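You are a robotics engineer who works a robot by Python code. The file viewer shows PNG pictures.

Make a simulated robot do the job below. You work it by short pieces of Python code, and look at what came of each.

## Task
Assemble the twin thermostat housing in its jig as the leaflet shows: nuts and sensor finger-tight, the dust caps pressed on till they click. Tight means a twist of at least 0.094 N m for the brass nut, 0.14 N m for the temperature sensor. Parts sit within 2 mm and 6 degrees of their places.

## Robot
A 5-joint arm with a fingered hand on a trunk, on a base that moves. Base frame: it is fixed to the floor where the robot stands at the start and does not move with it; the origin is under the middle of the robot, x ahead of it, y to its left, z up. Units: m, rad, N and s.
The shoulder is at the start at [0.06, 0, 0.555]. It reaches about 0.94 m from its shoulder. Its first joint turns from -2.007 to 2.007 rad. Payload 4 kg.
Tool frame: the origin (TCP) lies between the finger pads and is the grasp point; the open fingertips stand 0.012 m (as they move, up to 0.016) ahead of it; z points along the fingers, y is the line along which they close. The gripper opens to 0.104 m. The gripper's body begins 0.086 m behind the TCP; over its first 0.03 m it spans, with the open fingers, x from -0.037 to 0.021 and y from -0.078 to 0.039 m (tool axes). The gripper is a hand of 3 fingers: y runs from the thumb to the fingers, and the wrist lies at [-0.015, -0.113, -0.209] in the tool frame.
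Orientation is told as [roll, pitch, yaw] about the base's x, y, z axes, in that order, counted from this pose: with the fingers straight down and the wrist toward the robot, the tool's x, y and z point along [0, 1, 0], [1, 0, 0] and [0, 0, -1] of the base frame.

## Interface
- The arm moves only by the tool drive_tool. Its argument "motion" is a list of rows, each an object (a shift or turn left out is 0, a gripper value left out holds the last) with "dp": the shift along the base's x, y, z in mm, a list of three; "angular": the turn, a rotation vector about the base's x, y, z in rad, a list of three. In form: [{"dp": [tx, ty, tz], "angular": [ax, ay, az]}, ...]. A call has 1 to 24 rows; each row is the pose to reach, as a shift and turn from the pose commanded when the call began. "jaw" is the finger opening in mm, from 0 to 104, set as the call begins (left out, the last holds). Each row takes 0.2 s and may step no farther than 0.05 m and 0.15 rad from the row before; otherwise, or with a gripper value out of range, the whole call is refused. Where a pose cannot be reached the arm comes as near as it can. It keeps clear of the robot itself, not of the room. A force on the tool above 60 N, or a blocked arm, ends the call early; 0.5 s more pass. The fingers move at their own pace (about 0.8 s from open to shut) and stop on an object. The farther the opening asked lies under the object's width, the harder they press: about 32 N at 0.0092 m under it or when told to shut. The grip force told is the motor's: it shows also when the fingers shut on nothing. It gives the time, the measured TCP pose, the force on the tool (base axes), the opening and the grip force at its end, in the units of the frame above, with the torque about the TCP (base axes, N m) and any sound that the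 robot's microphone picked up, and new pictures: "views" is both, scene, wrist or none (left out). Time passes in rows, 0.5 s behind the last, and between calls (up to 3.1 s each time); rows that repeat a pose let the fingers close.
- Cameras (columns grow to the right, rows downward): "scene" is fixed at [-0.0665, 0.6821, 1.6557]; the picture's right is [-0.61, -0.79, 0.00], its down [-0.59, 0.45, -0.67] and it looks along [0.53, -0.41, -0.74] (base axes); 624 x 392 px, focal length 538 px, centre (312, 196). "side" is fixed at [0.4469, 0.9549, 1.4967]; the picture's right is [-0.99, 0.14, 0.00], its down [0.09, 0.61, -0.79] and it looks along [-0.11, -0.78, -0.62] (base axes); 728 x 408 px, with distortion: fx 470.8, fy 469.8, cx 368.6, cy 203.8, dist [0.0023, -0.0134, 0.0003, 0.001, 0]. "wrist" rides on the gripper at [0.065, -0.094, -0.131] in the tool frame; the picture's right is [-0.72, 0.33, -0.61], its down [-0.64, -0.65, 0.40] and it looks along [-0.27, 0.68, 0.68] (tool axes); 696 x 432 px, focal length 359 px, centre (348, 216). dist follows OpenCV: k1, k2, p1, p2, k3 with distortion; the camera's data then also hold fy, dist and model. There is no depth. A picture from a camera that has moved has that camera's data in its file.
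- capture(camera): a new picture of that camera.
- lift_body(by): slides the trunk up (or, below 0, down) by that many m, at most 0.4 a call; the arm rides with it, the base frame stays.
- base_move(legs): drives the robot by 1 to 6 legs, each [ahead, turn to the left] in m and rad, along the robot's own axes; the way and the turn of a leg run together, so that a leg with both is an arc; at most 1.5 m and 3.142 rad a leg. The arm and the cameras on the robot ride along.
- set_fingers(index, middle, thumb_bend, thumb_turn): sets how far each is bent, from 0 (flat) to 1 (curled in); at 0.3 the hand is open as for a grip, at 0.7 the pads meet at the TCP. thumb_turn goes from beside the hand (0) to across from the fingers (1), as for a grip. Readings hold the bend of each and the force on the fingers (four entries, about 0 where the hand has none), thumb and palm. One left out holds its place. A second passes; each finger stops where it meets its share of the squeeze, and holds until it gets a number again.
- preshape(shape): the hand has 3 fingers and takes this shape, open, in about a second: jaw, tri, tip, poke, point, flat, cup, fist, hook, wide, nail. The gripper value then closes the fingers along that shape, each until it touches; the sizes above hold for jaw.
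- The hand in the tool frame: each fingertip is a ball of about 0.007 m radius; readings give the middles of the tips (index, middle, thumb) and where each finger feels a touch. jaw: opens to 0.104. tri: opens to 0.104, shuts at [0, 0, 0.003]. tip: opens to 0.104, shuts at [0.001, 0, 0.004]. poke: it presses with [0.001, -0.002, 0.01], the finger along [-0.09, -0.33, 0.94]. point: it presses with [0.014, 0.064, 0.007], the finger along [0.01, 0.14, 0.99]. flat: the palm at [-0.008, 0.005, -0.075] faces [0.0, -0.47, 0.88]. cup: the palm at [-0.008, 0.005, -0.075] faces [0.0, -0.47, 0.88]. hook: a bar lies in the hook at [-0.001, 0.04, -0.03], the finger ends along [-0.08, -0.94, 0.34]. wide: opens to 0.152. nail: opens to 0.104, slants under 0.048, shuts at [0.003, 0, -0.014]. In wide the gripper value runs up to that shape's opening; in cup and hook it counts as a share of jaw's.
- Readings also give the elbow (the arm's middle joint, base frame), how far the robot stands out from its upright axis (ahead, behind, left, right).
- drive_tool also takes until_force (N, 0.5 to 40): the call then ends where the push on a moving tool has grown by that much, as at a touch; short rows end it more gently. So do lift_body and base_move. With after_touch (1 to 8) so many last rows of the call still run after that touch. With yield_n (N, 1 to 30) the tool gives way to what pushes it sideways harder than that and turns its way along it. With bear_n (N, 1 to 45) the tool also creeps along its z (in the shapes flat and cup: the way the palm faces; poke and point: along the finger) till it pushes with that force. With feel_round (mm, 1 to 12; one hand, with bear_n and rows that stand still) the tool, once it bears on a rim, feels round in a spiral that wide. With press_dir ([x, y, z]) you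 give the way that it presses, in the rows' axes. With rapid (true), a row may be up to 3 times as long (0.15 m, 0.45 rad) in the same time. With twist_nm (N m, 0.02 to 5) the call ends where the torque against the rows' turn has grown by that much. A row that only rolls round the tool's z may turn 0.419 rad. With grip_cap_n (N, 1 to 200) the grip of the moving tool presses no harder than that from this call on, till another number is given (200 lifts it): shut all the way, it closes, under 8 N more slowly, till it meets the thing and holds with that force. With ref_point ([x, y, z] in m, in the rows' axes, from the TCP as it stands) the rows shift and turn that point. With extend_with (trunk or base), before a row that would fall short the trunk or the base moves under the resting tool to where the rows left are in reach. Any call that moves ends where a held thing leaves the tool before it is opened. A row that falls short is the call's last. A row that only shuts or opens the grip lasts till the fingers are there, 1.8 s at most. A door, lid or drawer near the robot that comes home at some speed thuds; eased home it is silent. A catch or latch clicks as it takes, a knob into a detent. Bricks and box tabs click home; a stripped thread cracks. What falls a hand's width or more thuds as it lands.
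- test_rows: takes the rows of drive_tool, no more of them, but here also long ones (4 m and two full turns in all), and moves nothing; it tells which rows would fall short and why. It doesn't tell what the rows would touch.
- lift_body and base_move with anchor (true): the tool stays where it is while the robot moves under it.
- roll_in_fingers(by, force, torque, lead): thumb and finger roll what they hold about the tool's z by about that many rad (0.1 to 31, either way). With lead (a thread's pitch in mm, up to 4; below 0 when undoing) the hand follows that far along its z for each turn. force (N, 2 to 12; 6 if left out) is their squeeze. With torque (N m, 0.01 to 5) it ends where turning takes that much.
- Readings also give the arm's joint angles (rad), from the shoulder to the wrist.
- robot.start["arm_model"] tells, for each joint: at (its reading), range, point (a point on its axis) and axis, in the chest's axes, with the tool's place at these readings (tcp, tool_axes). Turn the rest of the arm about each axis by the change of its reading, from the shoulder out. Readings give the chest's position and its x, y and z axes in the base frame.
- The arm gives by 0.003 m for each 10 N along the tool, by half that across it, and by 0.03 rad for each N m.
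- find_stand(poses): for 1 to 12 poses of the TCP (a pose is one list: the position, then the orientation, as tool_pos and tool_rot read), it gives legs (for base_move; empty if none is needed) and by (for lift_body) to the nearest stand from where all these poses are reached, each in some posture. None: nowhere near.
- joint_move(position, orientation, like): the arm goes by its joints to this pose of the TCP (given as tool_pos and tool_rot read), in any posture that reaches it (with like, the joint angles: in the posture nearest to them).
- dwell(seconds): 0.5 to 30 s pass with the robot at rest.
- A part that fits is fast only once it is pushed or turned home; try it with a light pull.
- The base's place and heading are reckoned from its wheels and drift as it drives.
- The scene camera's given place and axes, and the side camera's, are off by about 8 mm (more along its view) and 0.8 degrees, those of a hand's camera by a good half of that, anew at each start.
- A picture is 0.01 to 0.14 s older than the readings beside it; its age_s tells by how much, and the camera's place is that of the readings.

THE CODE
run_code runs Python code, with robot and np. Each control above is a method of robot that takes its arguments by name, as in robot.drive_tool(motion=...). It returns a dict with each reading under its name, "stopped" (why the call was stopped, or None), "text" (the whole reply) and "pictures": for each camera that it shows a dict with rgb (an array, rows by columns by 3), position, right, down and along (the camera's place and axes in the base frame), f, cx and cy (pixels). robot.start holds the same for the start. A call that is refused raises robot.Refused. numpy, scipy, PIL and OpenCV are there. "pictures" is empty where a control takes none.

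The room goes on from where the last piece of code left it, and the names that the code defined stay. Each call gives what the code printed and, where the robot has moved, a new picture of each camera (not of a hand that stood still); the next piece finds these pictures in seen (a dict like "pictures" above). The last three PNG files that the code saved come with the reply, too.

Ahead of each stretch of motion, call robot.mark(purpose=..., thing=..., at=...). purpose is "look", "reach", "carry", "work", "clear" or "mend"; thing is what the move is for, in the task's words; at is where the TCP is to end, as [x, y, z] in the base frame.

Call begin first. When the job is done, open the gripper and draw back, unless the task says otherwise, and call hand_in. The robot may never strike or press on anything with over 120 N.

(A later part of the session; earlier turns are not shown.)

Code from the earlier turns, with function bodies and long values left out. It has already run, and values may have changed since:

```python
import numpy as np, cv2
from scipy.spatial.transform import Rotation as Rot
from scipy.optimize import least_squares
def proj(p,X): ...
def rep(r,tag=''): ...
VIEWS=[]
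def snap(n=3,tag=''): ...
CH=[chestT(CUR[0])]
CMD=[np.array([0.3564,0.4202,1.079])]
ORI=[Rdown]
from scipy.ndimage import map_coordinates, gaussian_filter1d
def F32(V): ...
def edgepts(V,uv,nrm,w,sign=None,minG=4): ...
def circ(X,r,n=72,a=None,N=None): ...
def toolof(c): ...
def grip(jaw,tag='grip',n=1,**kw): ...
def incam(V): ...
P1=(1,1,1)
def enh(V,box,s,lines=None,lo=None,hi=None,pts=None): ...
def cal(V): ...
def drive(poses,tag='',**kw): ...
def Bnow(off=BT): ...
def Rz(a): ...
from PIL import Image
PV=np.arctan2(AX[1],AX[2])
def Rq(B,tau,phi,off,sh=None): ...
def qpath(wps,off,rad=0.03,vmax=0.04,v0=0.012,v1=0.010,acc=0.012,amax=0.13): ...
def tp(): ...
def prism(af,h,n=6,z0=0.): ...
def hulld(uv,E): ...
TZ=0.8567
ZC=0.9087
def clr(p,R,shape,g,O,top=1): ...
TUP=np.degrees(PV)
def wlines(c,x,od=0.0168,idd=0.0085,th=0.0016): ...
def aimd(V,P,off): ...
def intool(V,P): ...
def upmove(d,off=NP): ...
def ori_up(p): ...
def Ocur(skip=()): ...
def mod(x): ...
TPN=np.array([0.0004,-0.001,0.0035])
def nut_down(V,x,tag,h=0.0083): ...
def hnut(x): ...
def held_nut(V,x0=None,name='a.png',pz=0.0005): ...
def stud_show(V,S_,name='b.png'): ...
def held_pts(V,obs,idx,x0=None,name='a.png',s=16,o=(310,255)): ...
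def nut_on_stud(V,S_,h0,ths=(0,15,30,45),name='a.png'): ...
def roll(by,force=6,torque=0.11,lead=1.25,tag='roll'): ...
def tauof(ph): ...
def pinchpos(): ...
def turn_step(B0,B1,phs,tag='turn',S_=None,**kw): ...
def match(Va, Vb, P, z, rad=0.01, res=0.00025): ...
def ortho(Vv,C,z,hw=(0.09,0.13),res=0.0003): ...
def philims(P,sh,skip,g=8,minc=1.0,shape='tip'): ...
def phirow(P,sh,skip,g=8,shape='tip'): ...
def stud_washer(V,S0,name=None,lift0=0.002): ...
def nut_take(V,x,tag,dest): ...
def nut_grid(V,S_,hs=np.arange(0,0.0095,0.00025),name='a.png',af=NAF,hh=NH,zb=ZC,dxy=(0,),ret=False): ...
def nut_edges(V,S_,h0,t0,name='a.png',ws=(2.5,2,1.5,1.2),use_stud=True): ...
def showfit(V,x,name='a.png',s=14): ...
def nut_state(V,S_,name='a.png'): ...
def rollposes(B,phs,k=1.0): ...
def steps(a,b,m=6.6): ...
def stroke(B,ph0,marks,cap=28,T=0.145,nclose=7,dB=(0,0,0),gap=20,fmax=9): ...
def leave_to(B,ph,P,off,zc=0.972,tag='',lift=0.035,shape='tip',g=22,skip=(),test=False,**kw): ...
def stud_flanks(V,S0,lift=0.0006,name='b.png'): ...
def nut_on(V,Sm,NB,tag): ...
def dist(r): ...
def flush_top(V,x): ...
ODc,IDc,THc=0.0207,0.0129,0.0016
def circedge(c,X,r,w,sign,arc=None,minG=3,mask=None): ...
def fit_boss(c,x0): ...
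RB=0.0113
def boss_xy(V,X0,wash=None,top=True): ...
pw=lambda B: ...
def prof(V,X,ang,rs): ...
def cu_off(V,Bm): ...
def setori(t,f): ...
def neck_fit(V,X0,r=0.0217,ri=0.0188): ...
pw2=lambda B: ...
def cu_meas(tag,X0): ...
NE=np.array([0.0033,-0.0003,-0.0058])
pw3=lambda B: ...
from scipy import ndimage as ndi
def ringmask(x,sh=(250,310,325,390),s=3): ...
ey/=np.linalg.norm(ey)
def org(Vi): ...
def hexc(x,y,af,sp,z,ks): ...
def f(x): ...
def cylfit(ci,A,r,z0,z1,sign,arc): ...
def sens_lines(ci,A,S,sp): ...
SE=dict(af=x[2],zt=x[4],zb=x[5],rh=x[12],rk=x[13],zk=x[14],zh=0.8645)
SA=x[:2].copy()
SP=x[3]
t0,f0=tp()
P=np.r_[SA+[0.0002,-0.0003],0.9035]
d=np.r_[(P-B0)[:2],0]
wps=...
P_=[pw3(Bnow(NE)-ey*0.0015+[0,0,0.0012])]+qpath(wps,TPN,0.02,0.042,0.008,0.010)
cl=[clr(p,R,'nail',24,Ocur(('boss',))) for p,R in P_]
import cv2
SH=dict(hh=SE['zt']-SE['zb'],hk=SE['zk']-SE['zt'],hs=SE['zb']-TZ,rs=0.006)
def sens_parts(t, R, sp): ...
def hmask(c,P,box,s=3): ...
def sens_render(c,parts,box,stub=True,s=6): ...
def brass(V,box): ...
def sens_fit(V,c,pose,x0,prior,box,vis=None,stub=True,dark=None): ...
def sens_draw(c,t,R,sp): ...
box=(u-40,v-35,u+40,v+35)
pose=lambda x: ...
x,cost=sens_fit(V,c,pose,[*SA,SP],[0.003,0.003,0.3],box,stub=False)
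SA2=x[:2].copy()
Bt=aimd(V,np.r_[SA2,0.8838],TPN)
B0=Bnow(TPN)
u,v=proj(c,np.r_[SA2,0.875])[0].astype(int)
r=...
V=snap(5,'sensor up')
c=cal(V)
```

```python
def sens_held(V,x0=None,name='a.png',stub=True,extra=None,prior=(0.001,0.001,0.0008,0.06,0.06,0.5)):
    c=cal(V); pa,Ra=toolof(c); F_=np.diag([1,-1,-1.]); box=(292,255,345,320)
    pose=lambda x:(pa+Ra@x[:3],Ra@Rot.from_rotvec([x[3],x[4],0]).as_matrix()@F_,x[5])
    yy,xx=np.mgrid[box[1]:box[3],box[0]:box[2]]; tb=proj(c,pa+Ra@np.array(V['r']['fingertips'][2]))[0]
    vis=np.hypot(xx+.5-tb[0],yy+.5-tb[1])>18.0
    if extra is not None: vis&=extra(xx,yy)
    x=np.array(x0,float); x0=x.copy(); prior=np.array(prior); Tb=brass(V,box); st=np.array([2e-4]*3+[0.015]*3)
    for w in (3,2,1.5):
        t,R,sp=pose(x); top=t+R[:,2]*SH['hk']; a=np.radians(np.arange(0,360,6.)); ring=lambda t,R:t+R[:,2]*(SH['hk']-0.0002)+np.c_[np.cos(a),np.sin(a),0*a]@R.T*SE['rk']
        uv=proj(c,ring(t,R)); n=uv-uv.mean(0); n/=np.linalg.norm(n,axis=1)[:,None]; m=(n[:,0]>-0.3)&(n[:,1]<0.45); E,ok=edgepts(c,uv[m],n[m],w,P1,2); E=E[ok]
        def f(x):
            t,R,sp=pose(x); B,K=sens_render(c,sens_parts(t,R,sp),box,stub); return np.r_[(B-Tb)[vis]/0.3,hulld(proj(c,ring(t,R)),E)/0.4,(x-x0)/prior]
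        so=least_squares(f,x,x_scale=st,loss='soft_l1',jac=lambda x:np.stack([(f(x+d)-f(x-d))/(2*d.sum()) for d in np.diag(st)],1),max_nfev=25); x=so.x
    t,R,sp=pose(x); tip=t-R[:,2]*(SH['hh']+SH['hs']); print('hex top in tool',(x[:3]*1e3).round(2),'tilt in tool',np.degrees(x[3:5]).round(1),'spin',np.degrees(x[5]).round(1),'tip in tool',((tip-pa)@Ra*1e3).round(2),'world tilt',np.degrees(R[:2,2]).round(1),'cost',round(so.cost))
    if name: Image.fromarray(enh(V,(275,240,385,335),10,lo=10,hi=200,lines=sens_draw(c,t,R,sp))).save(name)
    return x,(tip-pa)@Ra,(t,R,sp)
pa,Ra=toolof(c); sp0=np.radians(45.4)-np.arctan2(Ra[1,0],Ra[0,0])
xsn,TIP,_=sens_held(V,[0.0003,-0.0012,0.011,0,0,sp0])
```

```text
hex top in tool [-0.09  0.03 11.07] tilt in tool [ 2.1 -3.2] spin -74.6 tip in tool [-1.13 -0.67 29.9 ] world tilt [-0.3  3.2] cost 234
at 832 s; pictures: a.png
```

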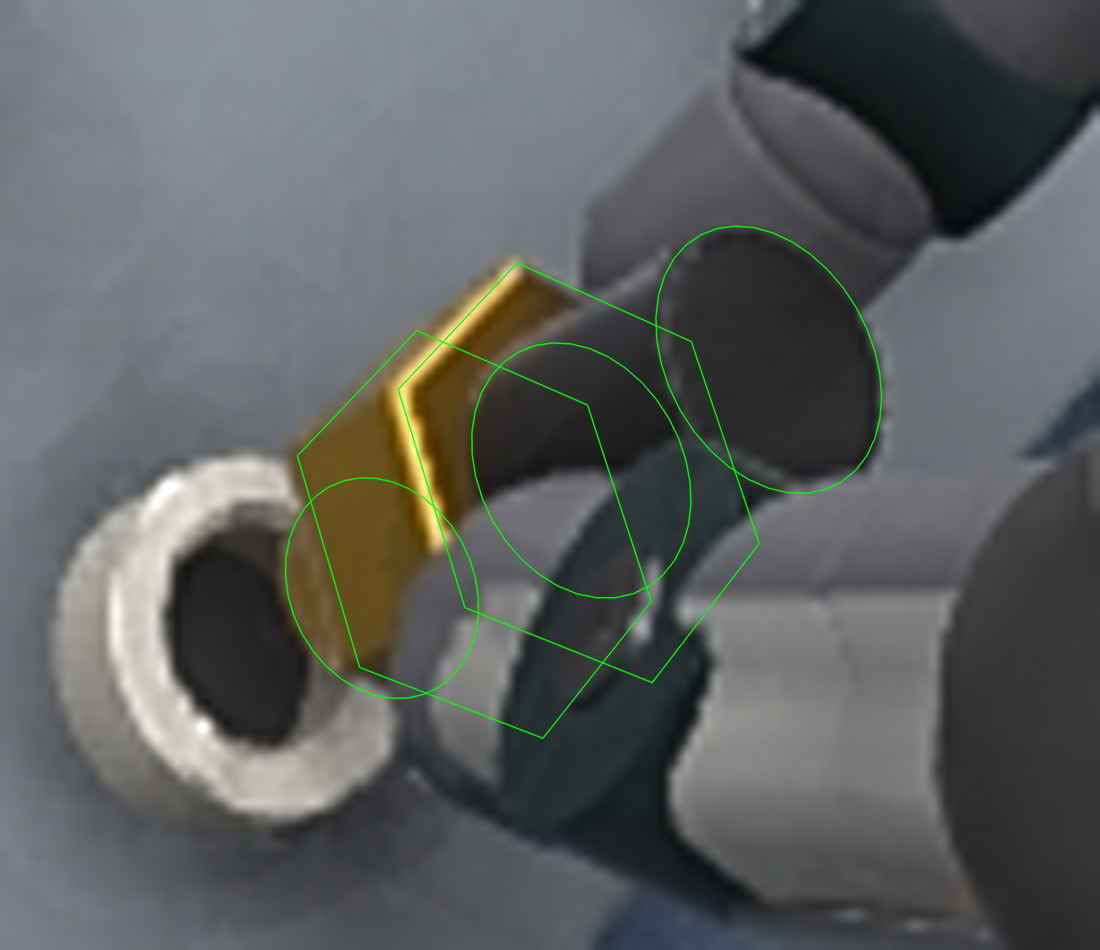

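```python
Vo=VIEWS[-2]; print(Vo['tag'])
def seg_pts(c,P,Q,t0=0.12,t1=0.88,n=10):
    uv=proj(c,P+(Q-P)*np.linspace(t0,t1,n)[:,None]); d=uv[-1]-uv[0]; d/=np.linalg.norm(d); return uv,np.tile([d[1],-d[0]],(n,1))
def ridge(V,uv,n,w):
    im=F32(V)[...,0]+F32(V)[...,1]; t=np.arange(-w,w+0.01,0.1); Q=uv[:,None]+n[:,None]*t[None,:,None]; pr=map_coordinates(im,[Q[...,1]-.5,Q[...,0]-.5],order=3); i=pr.argmax(1); ok=(i>0)&(i<len(t)-1)&(pr.max(1)>np.median(pr,1)+25); return (uv+n*t[i][:,None])[ok]
def lined(c,P,Q,E):
    a,b=proj(c,np.array([P,Q])); d=(b-a)/np.linalg.norm(b-a); return (E-a)@np.array([d[1],-d[0]])
def tang(c,t,R,r,sgn):
    v=c['position']-t; v-=R[:,2]*(v@R[:,2]); D=np.linalg.norm(v); v/=D; w_=np.cross(R[:,2],v); return t+r*(v*r/D+sgn*w_*np.sqrt(1-(r/D)**2))
def sens_edges(V,x0,prior,k0,name=None,stub=True):
    c=cal(V); pa,Ra=toolof(c); F_=np.diag([1,-1,-1.]); x=np.array(x0,float); x0=x.copy(); prior=np.array(prior)
    pose=lambda x:(pa+Ra@x[:3],Ra@Rot.from_rotvec([x[3],x[4],0]).as_matrix()@F_,x[5]); a=np.radians(np.arange(0,360,6.))
    def geo(x):
        t,R,sp=pose(x); H=sens_parts(t,R,sp)[0]; T=H[6:]; B=H[:6]; k=[(k0+i)%6 for i in (-1,0,1,2)]; p=tang(c,t,R,SE['rk'],-1)
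        ring=lambda z,r:t+R[:,2]*z+np.c_[np.cos(a),np.sin(a),0*a]@R.T*r
        return dict(A=(T[k[1]],T[k[2]]),B=(T[k[2]],T[k[3]]),Z=(T[k[0]],T[k[1]]),bA=(B[k[1]],B[k[2]]),v0=(T[k[1]],B[k[1]]),bB=(B[k[2]],B[k[3]]),side=(p,p+R[:,2]*SH['hk']),top=ring(SH['hk']-0.0002,SE['rk']),foot=ring(0,SE['rk']),tip=ring(-SH['hh']-SH['hs'],SH['rs']))
    for w in (2.5,1.8,1.3):
        g=geo(x); E={}
        E['A']=ridge(V,*seg_pts(c,*g['A']),w); E['B']=ridge(V,*seg_pts(c,*g['B'],0.1,0.55),w)
        for key,rng in (('Z',(0.75,0.95)),('bA',(0.15,0.9)),('v0',(0.3,0.85)),('side',(0.15,0.85))):
            uv,n=seg_pts(c,*g[key],*rng,n=6 if key=='Z' else 10); e_,ok=edgepts(c,uv,n,w,None,2.5); E[key]=e_[ok]
        for key,sel in (('top',lambda n:(n[:,0]>-0.3)&(n[:,1]<0.45)),('foot',lambda n:(n[:,0]<-0.75)&(n[:,1]<0.15))):
            uv=proj(c,g[key]); n=uv-uv.mean(0); n/=np.linalg.norm(n,axis=1)[:,None]; m=sel(n); e_,ok=edgepts(c,uv[m],n[m],w,P1 if key=='top' else (1,0.6,0),2); E[key]=e_[ok]
        def f(x):
            g=geo(x); return np.concatenate([lined(c,*g[k],E[k])/0.4 for k in ('A','B','Z','bA','v0','side') if len(E[k])]+[hulld(proj(c,g[k]),E[k])/0.4 for k in ('top','foot') if len(E[k])]+[(x-x0)/prior])
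        so=least_squares(f,x,x_scale=prior,loss='soft_l1'); x=so.x
    t,R,sp=pose(x); tip=(t-R[:,2]*(SH['hh']+SH['hs'])-pa)@Ra; sd=np.sqrt(np.diag(np.linalg.inv(so.jac.T@so.jac)))
    print('hex top',(x[:3]*1e3).round(2),'tilt',np.degrees(x[3:5]).round(1),'spin',np.degrees(x[5]).round(1),'tip',(tip*1e3).round(2),'world tilt',np.degrees(R[:2,2]).round(1),'mad',np.median(abs(so.fun))*0.4,'sd',(sd[:3]*1e3).round(2),np.degrees(sd[3:]).round(1))
    return x,tip,enh(V,(290,250,370,325),10,lo=10,hi=200,lines=sens_draw(c,t,R,sp),pts=np.vstack(list(E.values())))
t,R,sp=_; print(proj(c,sens_parts(t,R,sp)[0][6:]).round(1))
k0=int(np.argmin(np.linalg.norm(proj(c,sens_parts(t,R,sp)[0][6:])-[326.7,266],axis=1))); print(k0)
xo,tipo,im1=sens_edges(Vo,[0.0002,-0.001,0.011,0,0,sp0],[0.001,0.001,0.0006,0.08,0.08,0.3],k0)
xsn,TIP,im2=sens_edges(V,[0.0002,-0.001,0.011,0,0,sp0],[0.001,0.001,0.0006,0.08,0.08,0.3],k0)
Image.fromarray(np.hstack([im1,im2])).save('a.png')
```

```text
sensor open
[[326.7 266.3]
 [314.8 279. ]
 [321.5 300.8]
 [340.2 308.3]
 [350.9 294.4]
 [344.1 274.2]]
0
hex top [ 0.48 -1.81  9.66] tilt [ 2.6 -1.1] spin -81.5 tip [ 0.13 -2.67 28.51] world tilt [1.3 1.7] mad 0.23363956051262014 sd [0.23 0.41 0.54] [0.7 0.6 0.9]
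hex top [ 0.45 -1.84  9.31] tilt [ 4.1 -3.6] spin -82.6 tip [-0.73 -3.2  28.09] world tilt [1.1 4.6] mad 0.17824519357014879 sd [0.22 0.4  0.53] [0.6 0.5 0.8]
at 832 s; pictures: a.png
```

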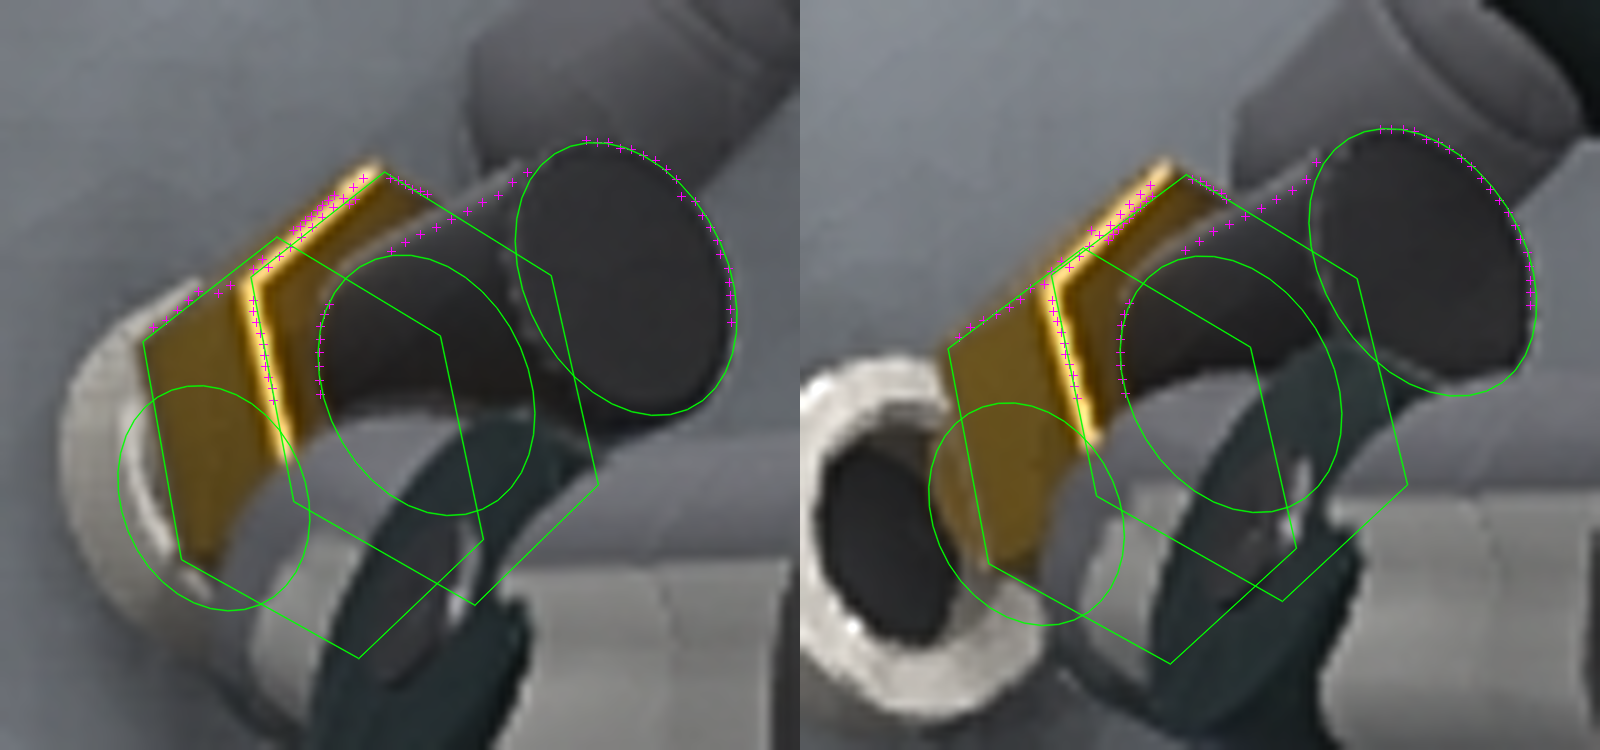

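```python
TIP=np.array([-0.0007,-0.0008,0.0298]); BO=np.array([0.3768,0.1766,0.9263])
B0=Bnow(TIP); P=BO+[0,0,0.0016+0.006]; d=np.r_[(P-B0)[:2],0]; e=d/np.linalg.norm(d)
wps=[(np.r_[(B0+e*0.010)[:2],0.925],TUP,0),(np.r_[(B0+d*0.35)[:2],0.958],TUP,0),(np.r_[(P-e*0.014)[:2],0.958],TUP,0),(P,TUP,0)]
P_=qpath(wps,TIP,0.025,0.04,0.010,0.006); O=Ocur(('sensor',))
cl=[clr(p,R,'tip',10,O) for p,R in P_]; print(len(P_),sorted([c_[0]+(i,) for i,c_ in enumerate(cl) if c_])[:3])
fine=[a[0]+a[1]@TIP+((b[0]+b[1]@TIP)-(a[0]+a[1]@TIP))*k for a,b in zip(P_,P_[1:]) for k in (0,0.25,0.5,0.75)]
print(sorted((round(max(np.linalg.norm(t[:2]-xy)-r_-0.011,t[2]-zt)*1e3,1),n) for t in fine for n,xy,r_,zt in O)[:4])
robot.mark(purpose='carry',thing='temperature sensor',at=[float(v) for v in Rq(BO-[0,0,0.003],PV,0,TIP)[0]])
r=drive(P_,'sensor carry'); print(r['fingertips'],r['finger forces'])
Vu=V; V=snap(5,'sensor over boss'); V['ch']=CH[0]; c=cal(V)
Image.fromarray(np.hstack([enh(Vu,(290,250,370,325),8,lo=10,hi=200),enh(V,(290,250,370,325),8,lo=10,hi=200)])).save('a.png')
Image.fromarray(enh(V,(245,250,375,350),9,lo=10,hi=200,lines=[proj(c,circ(BO,RB)),proj(c,circ(np.r_[BO[:2],ZC],RB))]+wlines(c,np.r_[BO+[0,0,0.0008],0,0],ODc,IDc,THc))).save('b.png')
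```

```text
10 [(24.8, 'itip', 'neckL', 9), (27.7, 'itip', 'neckL', 8), (34.5, 'itip', 'neckL', 7)]
[(np.float64(9.3), 'neckL'), (np.float64(10.4), 'boss'), (np.float64(11.9), 'neckL'), (np.float64(12.5), 'boss')]
sensor carry | clock=834.8 pos=[0.3782, 0.1791, 0.9633] rot=[0.006, -0.011, 0.289] force=[-0.3, 0.2, 0.6] torque=[0.03, 0.04, -0.01] gap=0.0093 grip=7.3  
    touch: [[0.0007, 0.0073, 0.0034], -, [0.0004, -0.0081, 0.003]]
    joints allow a turn about the tool's z of: [0.0, 0.0]
[[0.0012, 0.0101, 0.004], [-0.0081, -0.0027, -0.0588], [-0.0005, -0.0141, 0.0028]] [6.8, 0.1, 0.1, 0.1, 6.7, 0.0]
at 835 s; pictures: scene, wrist, side, a.png, b.png
```

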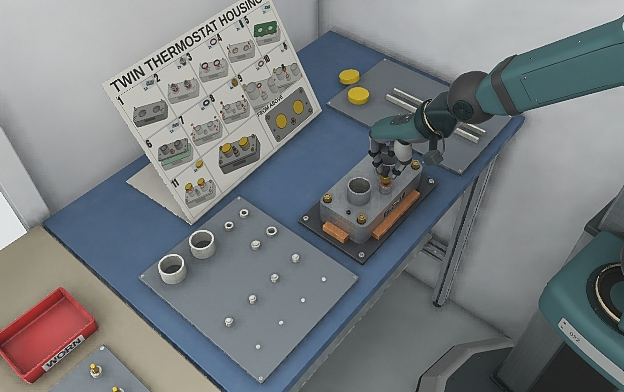

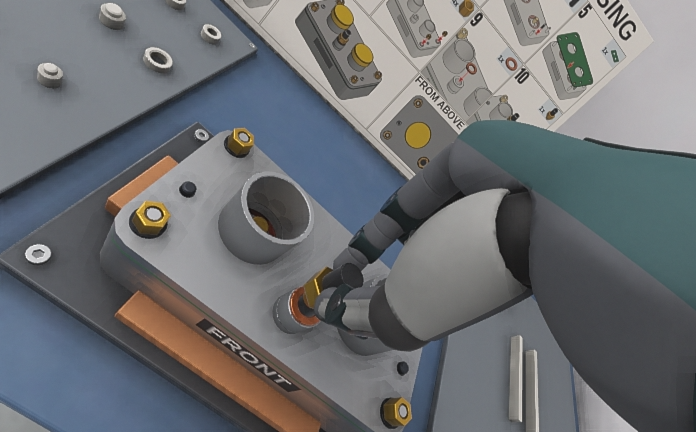

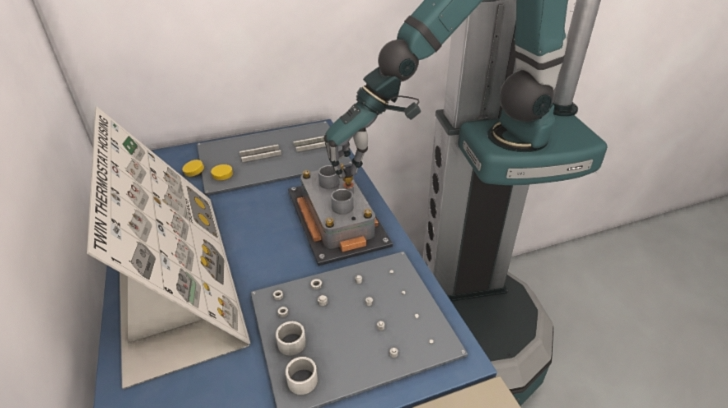

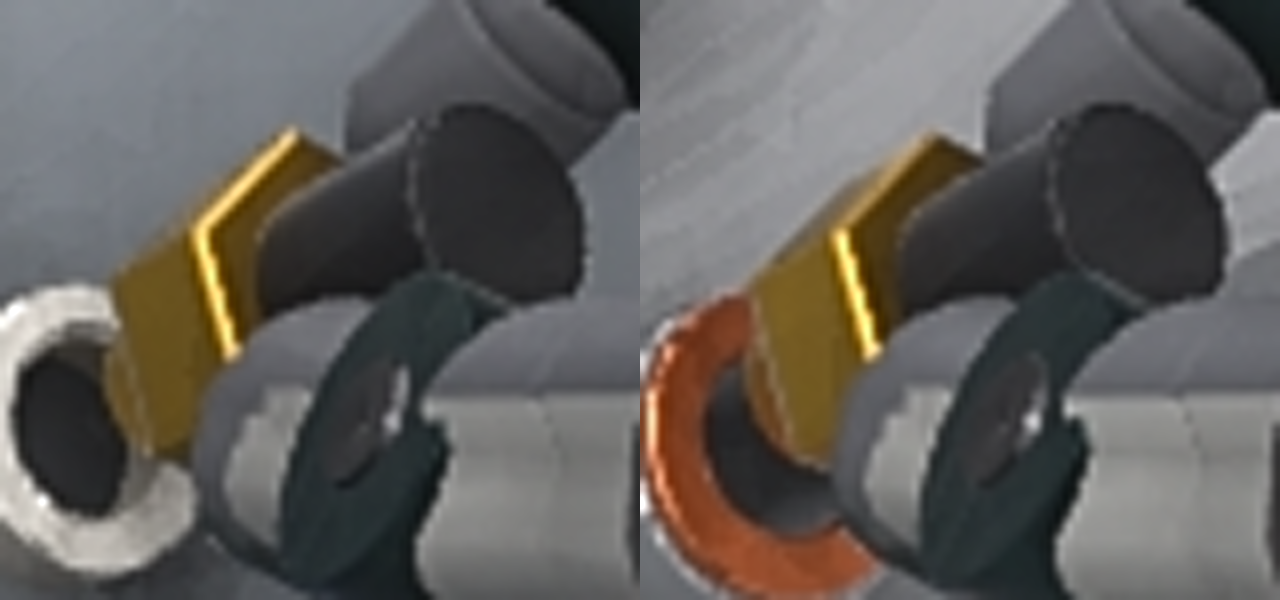

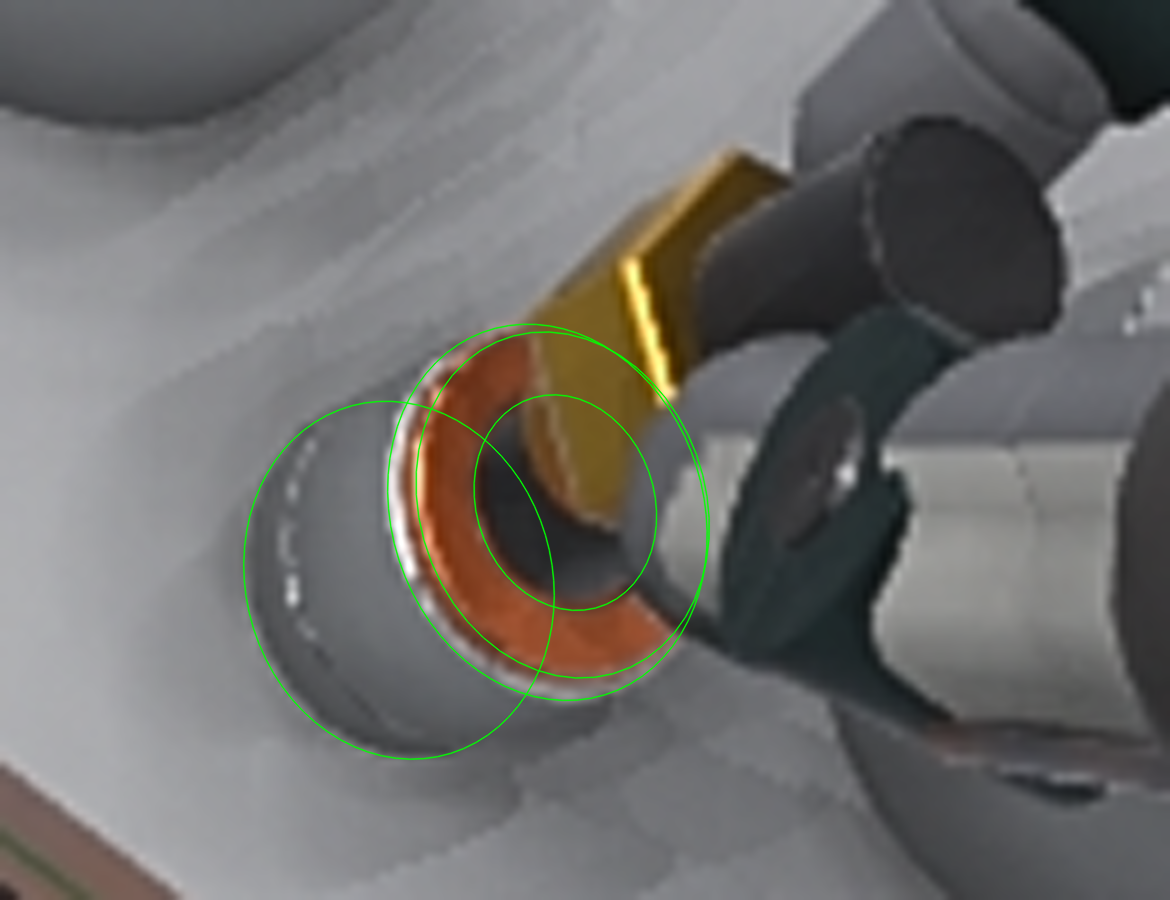

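```python
pa,Ra=toolof(c)
def boss_xy2(V,X0):
    c=cal(V); x=np.array(X0[:2]); u,v=proj(c,X0)[0]; msk=lambda uv:(uv[:,0]<u-2)|(uv[:,1]>v+16)
    for w in (3,2,1.5):
        Eb=circedge(c,np.r_[x,ZC],RB,w,P1,arc=(0,70),mask=msk); Ew=circedge(c,np.r_[x,BO[2]+0.0016],IDc/2,w,(1.5,0.5,0),arc=(0,65),mask=lambda uv:(uv[:,0]<u-5)|(uv[:,1]>v+6))
        xb=least_squares(lambda x:hulld(proj(c,circ(np.r_[x,ZC],RB)),Eb),x,loss='soft_l1',f_scale=0.3,x_scale=1e-3).x
        xw=least_squares(lambda x:hulld(proj(c,circ(np.r_[x,BO[2]+0.0016],IDc/2)),Ew),x,loss='soft_l1',f_scale=0.3,x_scale=1e-3).x; x=xb
    print('boss',(xb*1e3).round(2),len(Eb),'washer hole',(xw*1e3).round(2),len(Ew)); return np.r_[xb,BO[2]],np.r_[xw,BO[2]+0.0016]
Bm,Wm=boss_xy2(V,BO)
tipw=pa+Ra@TIP; print('tip world',(tipw*1e3).round(2))
for rs in (0.0055,0.006):
    x=tipw[:2].copy()
    for w in (2,1.5,1.2):
        E=circedge(c,np.r_[x,tipw[2]],rs,w,(-1.3,-1,0),arc=(0,90),mask=lambda uv:(uv[:,1]>296.5)&(uv[:,0]<312.5)); so=least_squares(lambda x:hulld(proj(c,circ(np.r_[x,tipw[2]],rs)),E),x,loss='soft_l1',f_scale=0.3,x_scale=1e-3); x=so.x
    print(rs,(x*1e3).round(2),len(E),np.median(abs(so.fun)).round(2),'in tool',intool(V,np.r_[x,tipw[2]]))
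Image.fromarray(enh(V,(280,275,330,330),18,lo=10,hi=180,lines=[proj(c,circ(Wm,IDc/2)),proj(c,circ(np.r_[x,tipw[2]],rs))],pts=E)).save('b.png'); print('boss in tool',intool(V,Bm))
```

```text
boss [377.12 176.61] 28 washer hole [377.12 176.74] 26
tip world [378.13 178.74 933.49]
0.0055 [377.82 179.12] 19 0.11 in tool [-0.25 -0.99 29.8 ]
0.006 [378.38 179.12] 17 0.11 in tool [-0.4  -0.46 29.81]
boss in tool [-2.5  -2.46 36.96]
at 835 s; pictures: b.png
```

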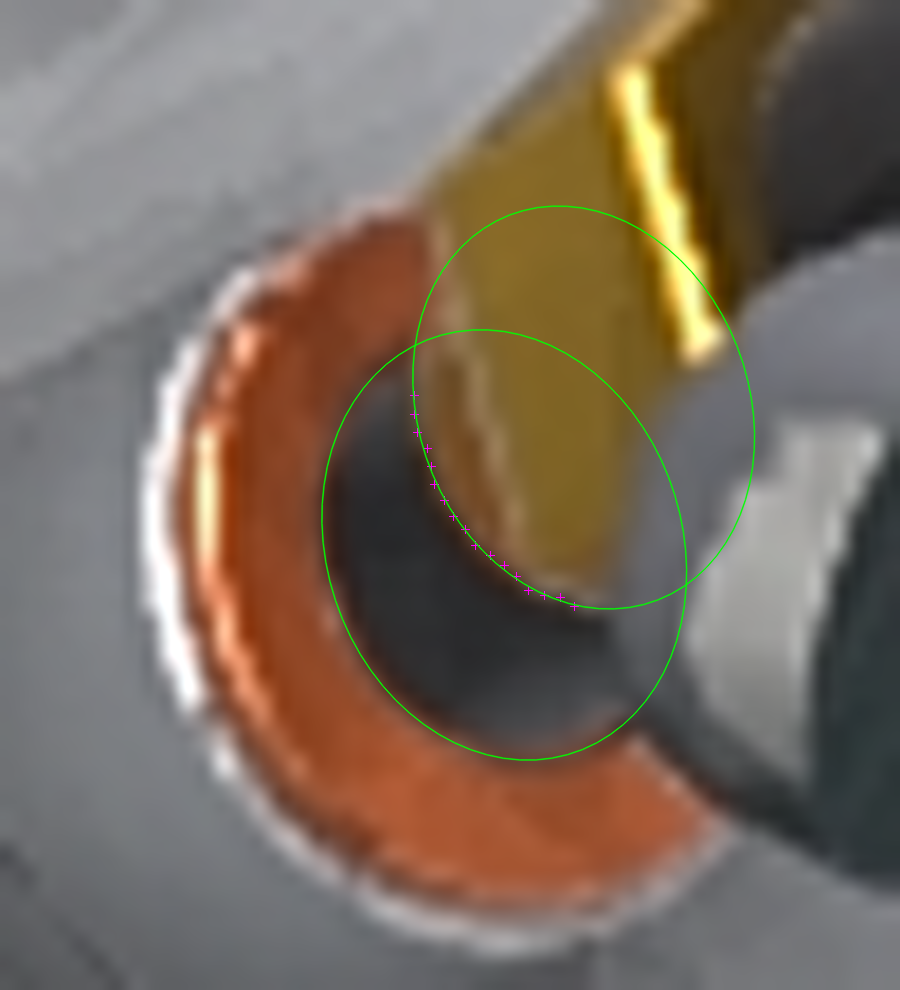

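```python
TIP=np.array([-0.00045,-0.0007,0.0298])
Bt=aimd(V,np.r_[0.5*(Bm+Wm)[:2],BO[2]+0.0016],TIP); print(((Bt-Bnow(TIP))*1e3).round(2))
r=drive([Rq(Bt+[0,0,z],PV,0,TIP) for z in (0.0035,0.0016,0.0012)],'sensor low',until_force=2.5); print(r['fingertips'],r['finger forces'])
V=snap(5,'sensor low'); V['ch']=CH[0]; c=cal(V); pa,Ra=toolof(c); Bm,Wm=boss_xy2(V,Bm); tipw=pa+Ra@TIP; print('tip world',(tipw*1e3).round(2),'off',((tipw-Bm)*1e3).round(2))
Image.fromarray(enh(V,(280,275,330,330),18,lo=10,hi=180,lines=[proj(c,circ(Bm+[0,0,0.0016],IDc/2)),proj(c,circ(tipw,0.0058)),proj(c,circ(Bm,RB))])).save('b.png')
```

```text
[-1.04 -2.33 -5.59]
sensor low | clock=835.7 pos=[0.3771, 0.1771, 0.9588] rot=[0.005, -0.011, 0.286] force=[-0.6, 0.4, -1.0] torque=[0.0, -0.02, -0.04] gap=0.0099 grip=7.3  
    touch: [[0.0009, 0.0063, 0.0038], -, [-0.0002, -0.0078, 0.0031]]
    joints allow a turn about the tool's z of: [0.0, 0.0]
[[0.0012, 0.0101, 0.004], [-0.0081, -0.0027, -0.0588], [0.0004, -0.0142, 0.0014]] [6.7, 0.0, 0.1, 0.1, 6.7, 0.1]
boss [376.8  176.55] 28 washer hole [376.78 176.58] 25
tip world [376.22 176.37 929.59] off [-0.58 -0.18  3.29]
at 836 s; pictures: scene, wrist, side, b.png
```

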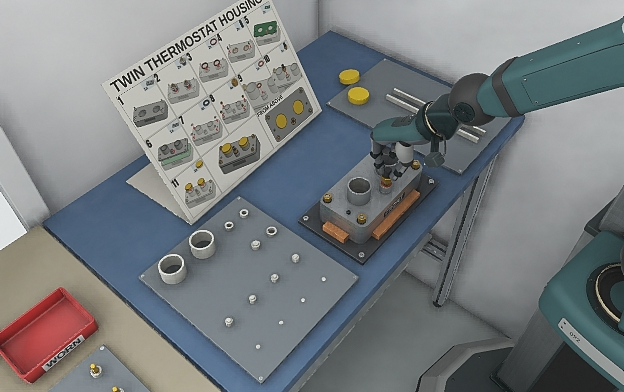

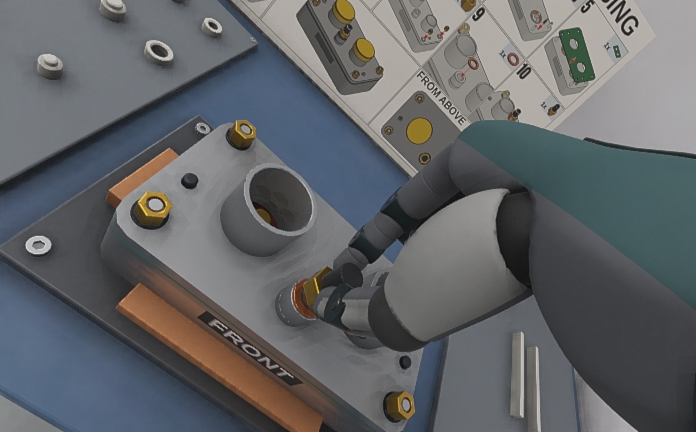

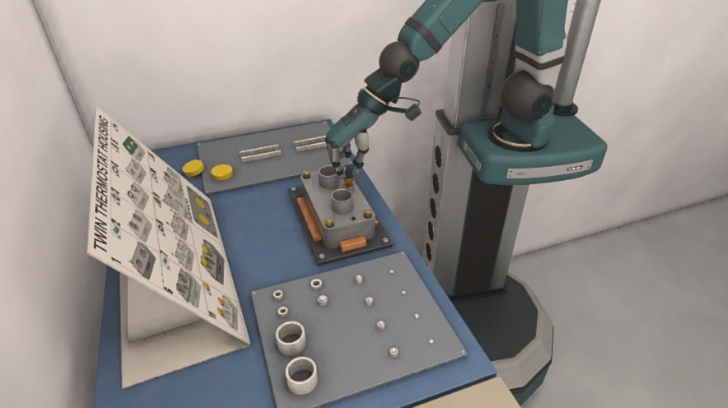

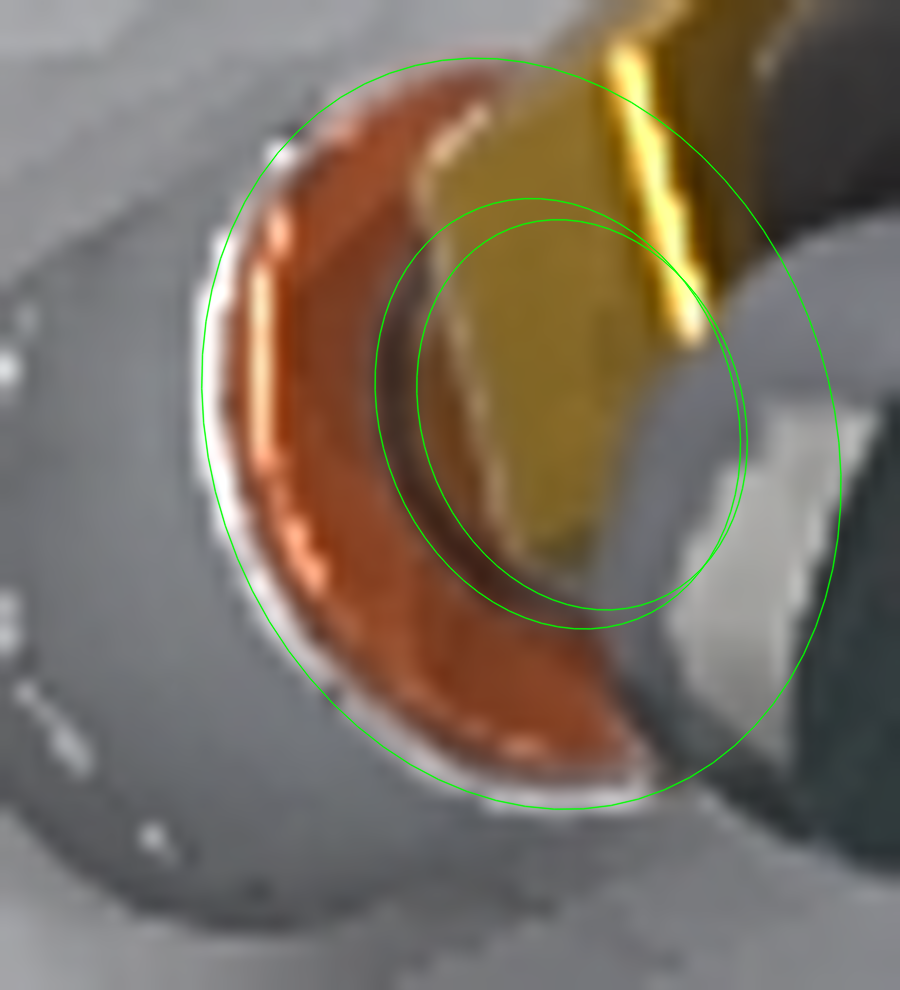

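```python
Bt=Bnow(TIP)+[0.0006,0.00015,0]
r=drive([Rq(Bt-[0,0,z],PV,0,TIP) for z in (0.0006,0.0018,0.003,0.0045,0.006,0.0075,0.009,0.0105)],'sensor in',until_force=3.0); print(r['fingertips'],r['finger forces'])
V=snap(5,'sensor in'); V['ch']=CH[0]; c=cal(V); pa,Ra=toolof(c); Bm,Wm=boss_xy2(V,Bm); tipw=pa+Ra@TIP; print('tip world',(tipw*1e3).round(2),'off',((tipw-Bm)*1e3).round(2))
Image.fromarray(np.hstack([enh(VIEWS[-2],(275,250,365,330),8,lo=10,hi=200),enh(V,(275,250,365,330),8,lo=10,hi=200)])).save('a.png')
Image.fromarray(enh(V,(280,270,330,325),18,lo=10,hi=180,lines=[proj(c,circ(Bm+[0,0,0.0016],IDc/2)),proj(c,circ(Bm,RB))])).save('b.png')
```

```text
sensor in | clock=837.3 pos=[0.3765, 0.1772, 0.9551] rot=[0.005, -0.012, 0.286] force=[1.9, -2.2, 0.5] torque=[0.01, -0.06, 0.0] gap=0.0103 grip=7.1 STOP: stopped in row 6: the force on the tool changed by as much as was asked; the commanded pose now lies on the row's line, as far along as the tool got
    touch: [[0.0016, 0.0061, 0.0048], -, [-0.0003, -0.0076, 0.0024]]
    joints allow a turn about the tool's z of: [0.0, 0.0]
    stopped in row 6: the force on the tool changed by as much as was asked; the commanded pose now lies on the row's line, as far along as the tool got
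[[0.0012, 0.0101, 0.004], [-0.0081, -0.0027, -0.0588], [-0.0007, -0.0129, 0.0024]] [8.1, 0.0, 0.0, 0.0, 6.0, 0.0]
boss [376.06 176.99] 28 washer hole [376.24 176.8 ] 14
tip world [376.29 176.65 925.16] off [ 0.23 -0.34 -1.14]
at 837 s; pictures: scene, wrist, side, a.png, b.png
```

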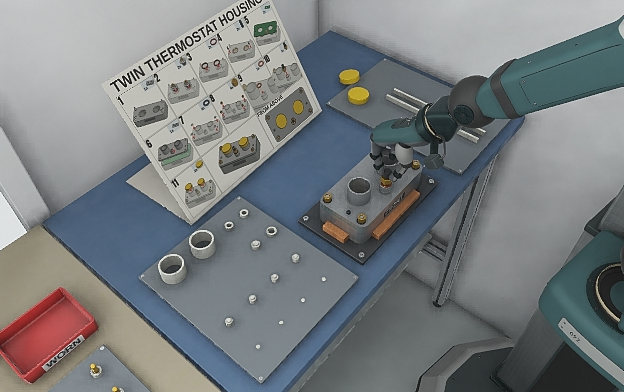

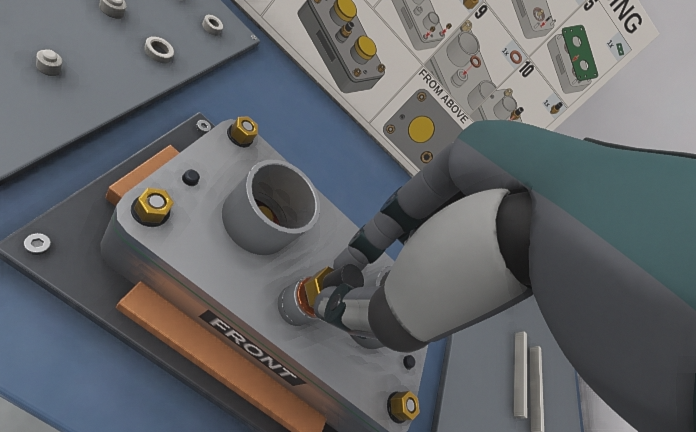

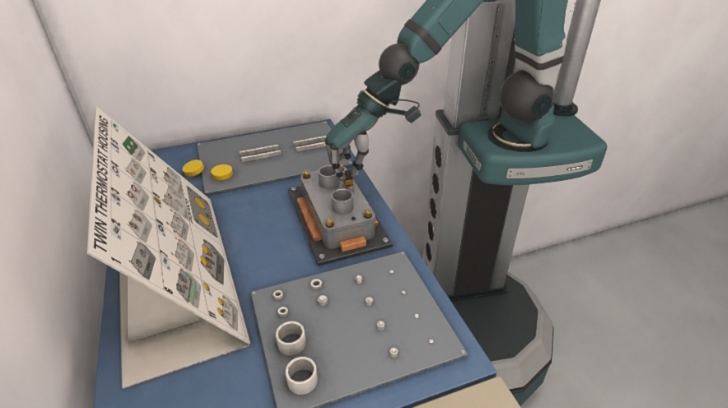

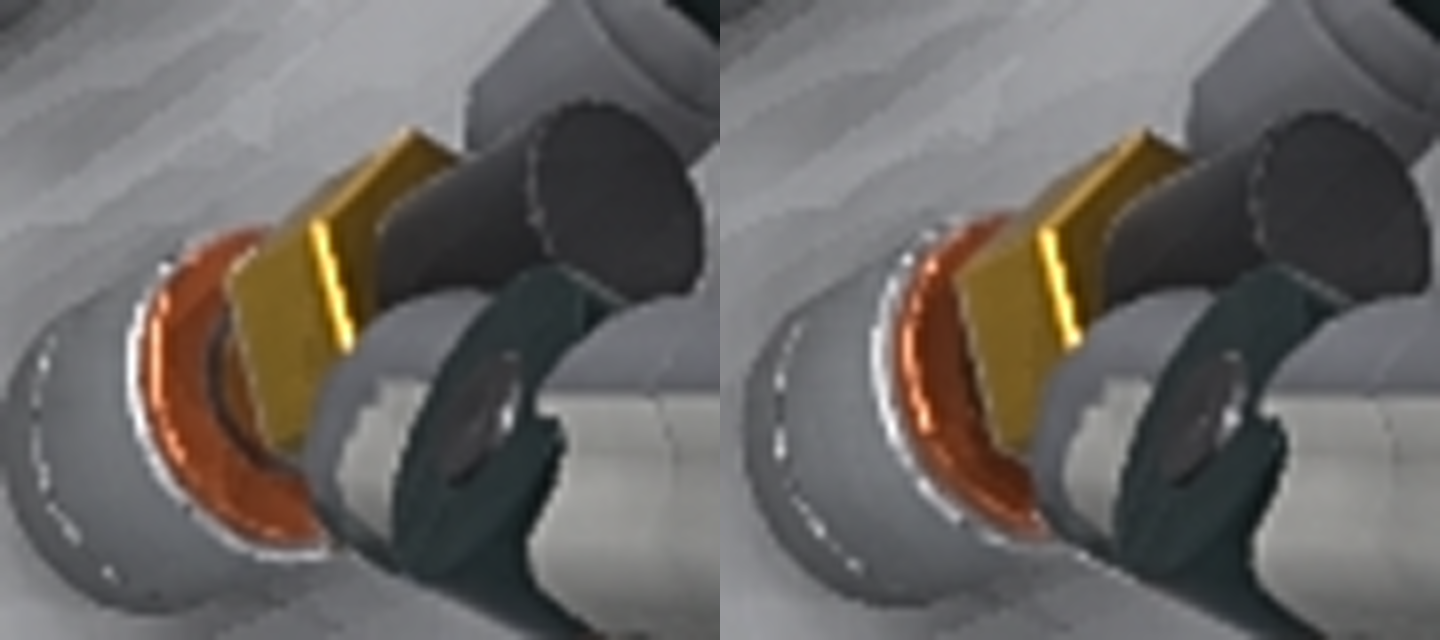

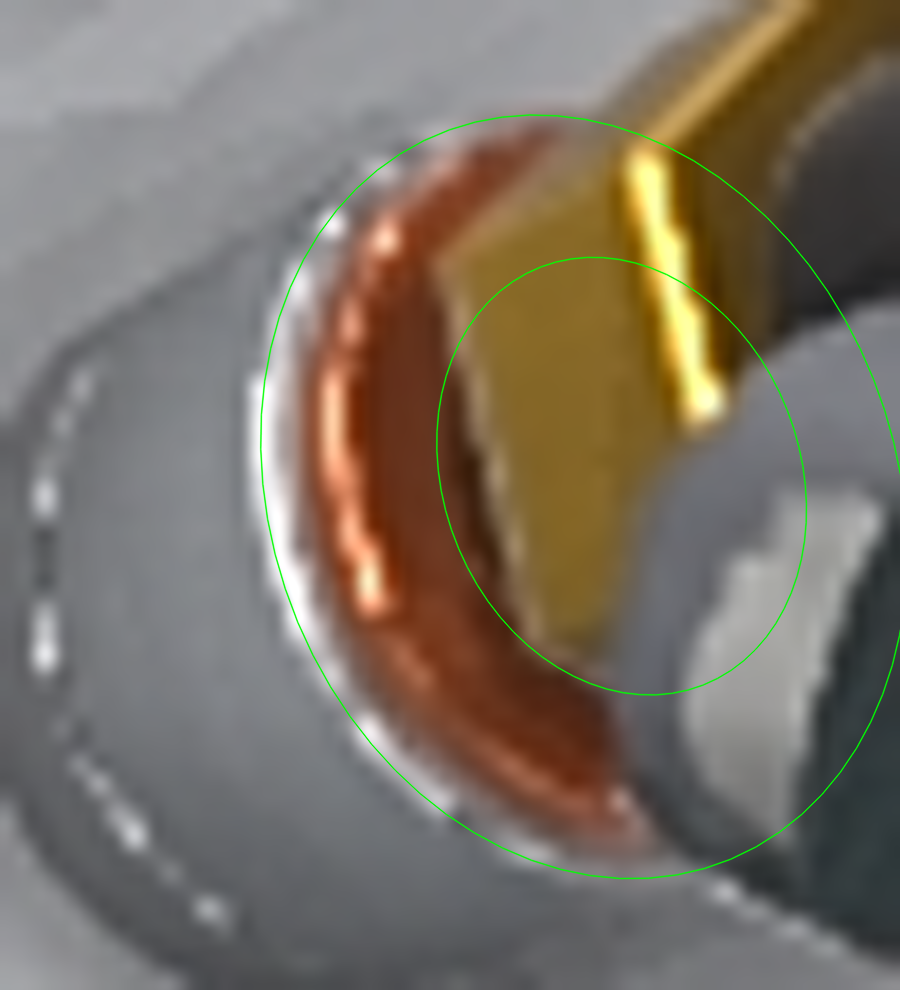

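```python
Bt=Bnow(TIP)+[0.0005,-0.0007,0]
r=drive([Rq(Bt-[0,0,z],PV,0,TIP) for z in (0.0,0.0008,0.0016,0.0016)],'sensor seat'); print(r['fingertips'],r['finger forces'])
V=snap(5,'sensor seat'); V['ch']=CH[0]; c=cal(V); pa,Ra=toolof(c); Bm,Wm=boss_xy2(V,Bm); tipw=pa+Ra@TIP; print('tip world',(tipw*1e3).round(2),'off',((tipw-Bm)*1e3).round(2),'axis at pinch in tool',intool(V,np.r_[Bm[:2],pa[2]-0.0035]))
Image.fromarray(np.hstack([enh(VIEWS[-2],(275,250,365,330),8,lo=10,hi=200),enh(V,(275,250,365,330),8,lo=10,hi=200)])).save('a.png')
```

```text
sensor seat | clock=838.2 pos=[0.3767, 0.177, 0.9549] rot=[0.005, -0.012, 0.286] force=[1.0, -0.5, 2.6] torque=[0.01, -0.05, 0.01] gap=0.0104 grip=7.4  
    touch: [[0.0006, 0.0067, 0.0049], -, [0.0006, -0.0077, 0.0032]]
    joints allow a turn about the tool's z of: [0.0, 0.0]
[[0.0012, 0.0101, 0.004], [-0.0081, -0.0027, -0.0588], [0.0009, -0.0145, 0.0018]] [8.4, 0.0, 0.0, 0.1, 6.6, 0.0]
boss [376.74 176.71] 28 washer hole [376.78 176.26] 13
tip world [377.09 176.25 925.13] off [ 0.35 -0.46 -1.17] axis at pinch in tool [ 0.21 -0.58  3.49]
at 838 s; pictures: scene, wrist, side, a.png
```

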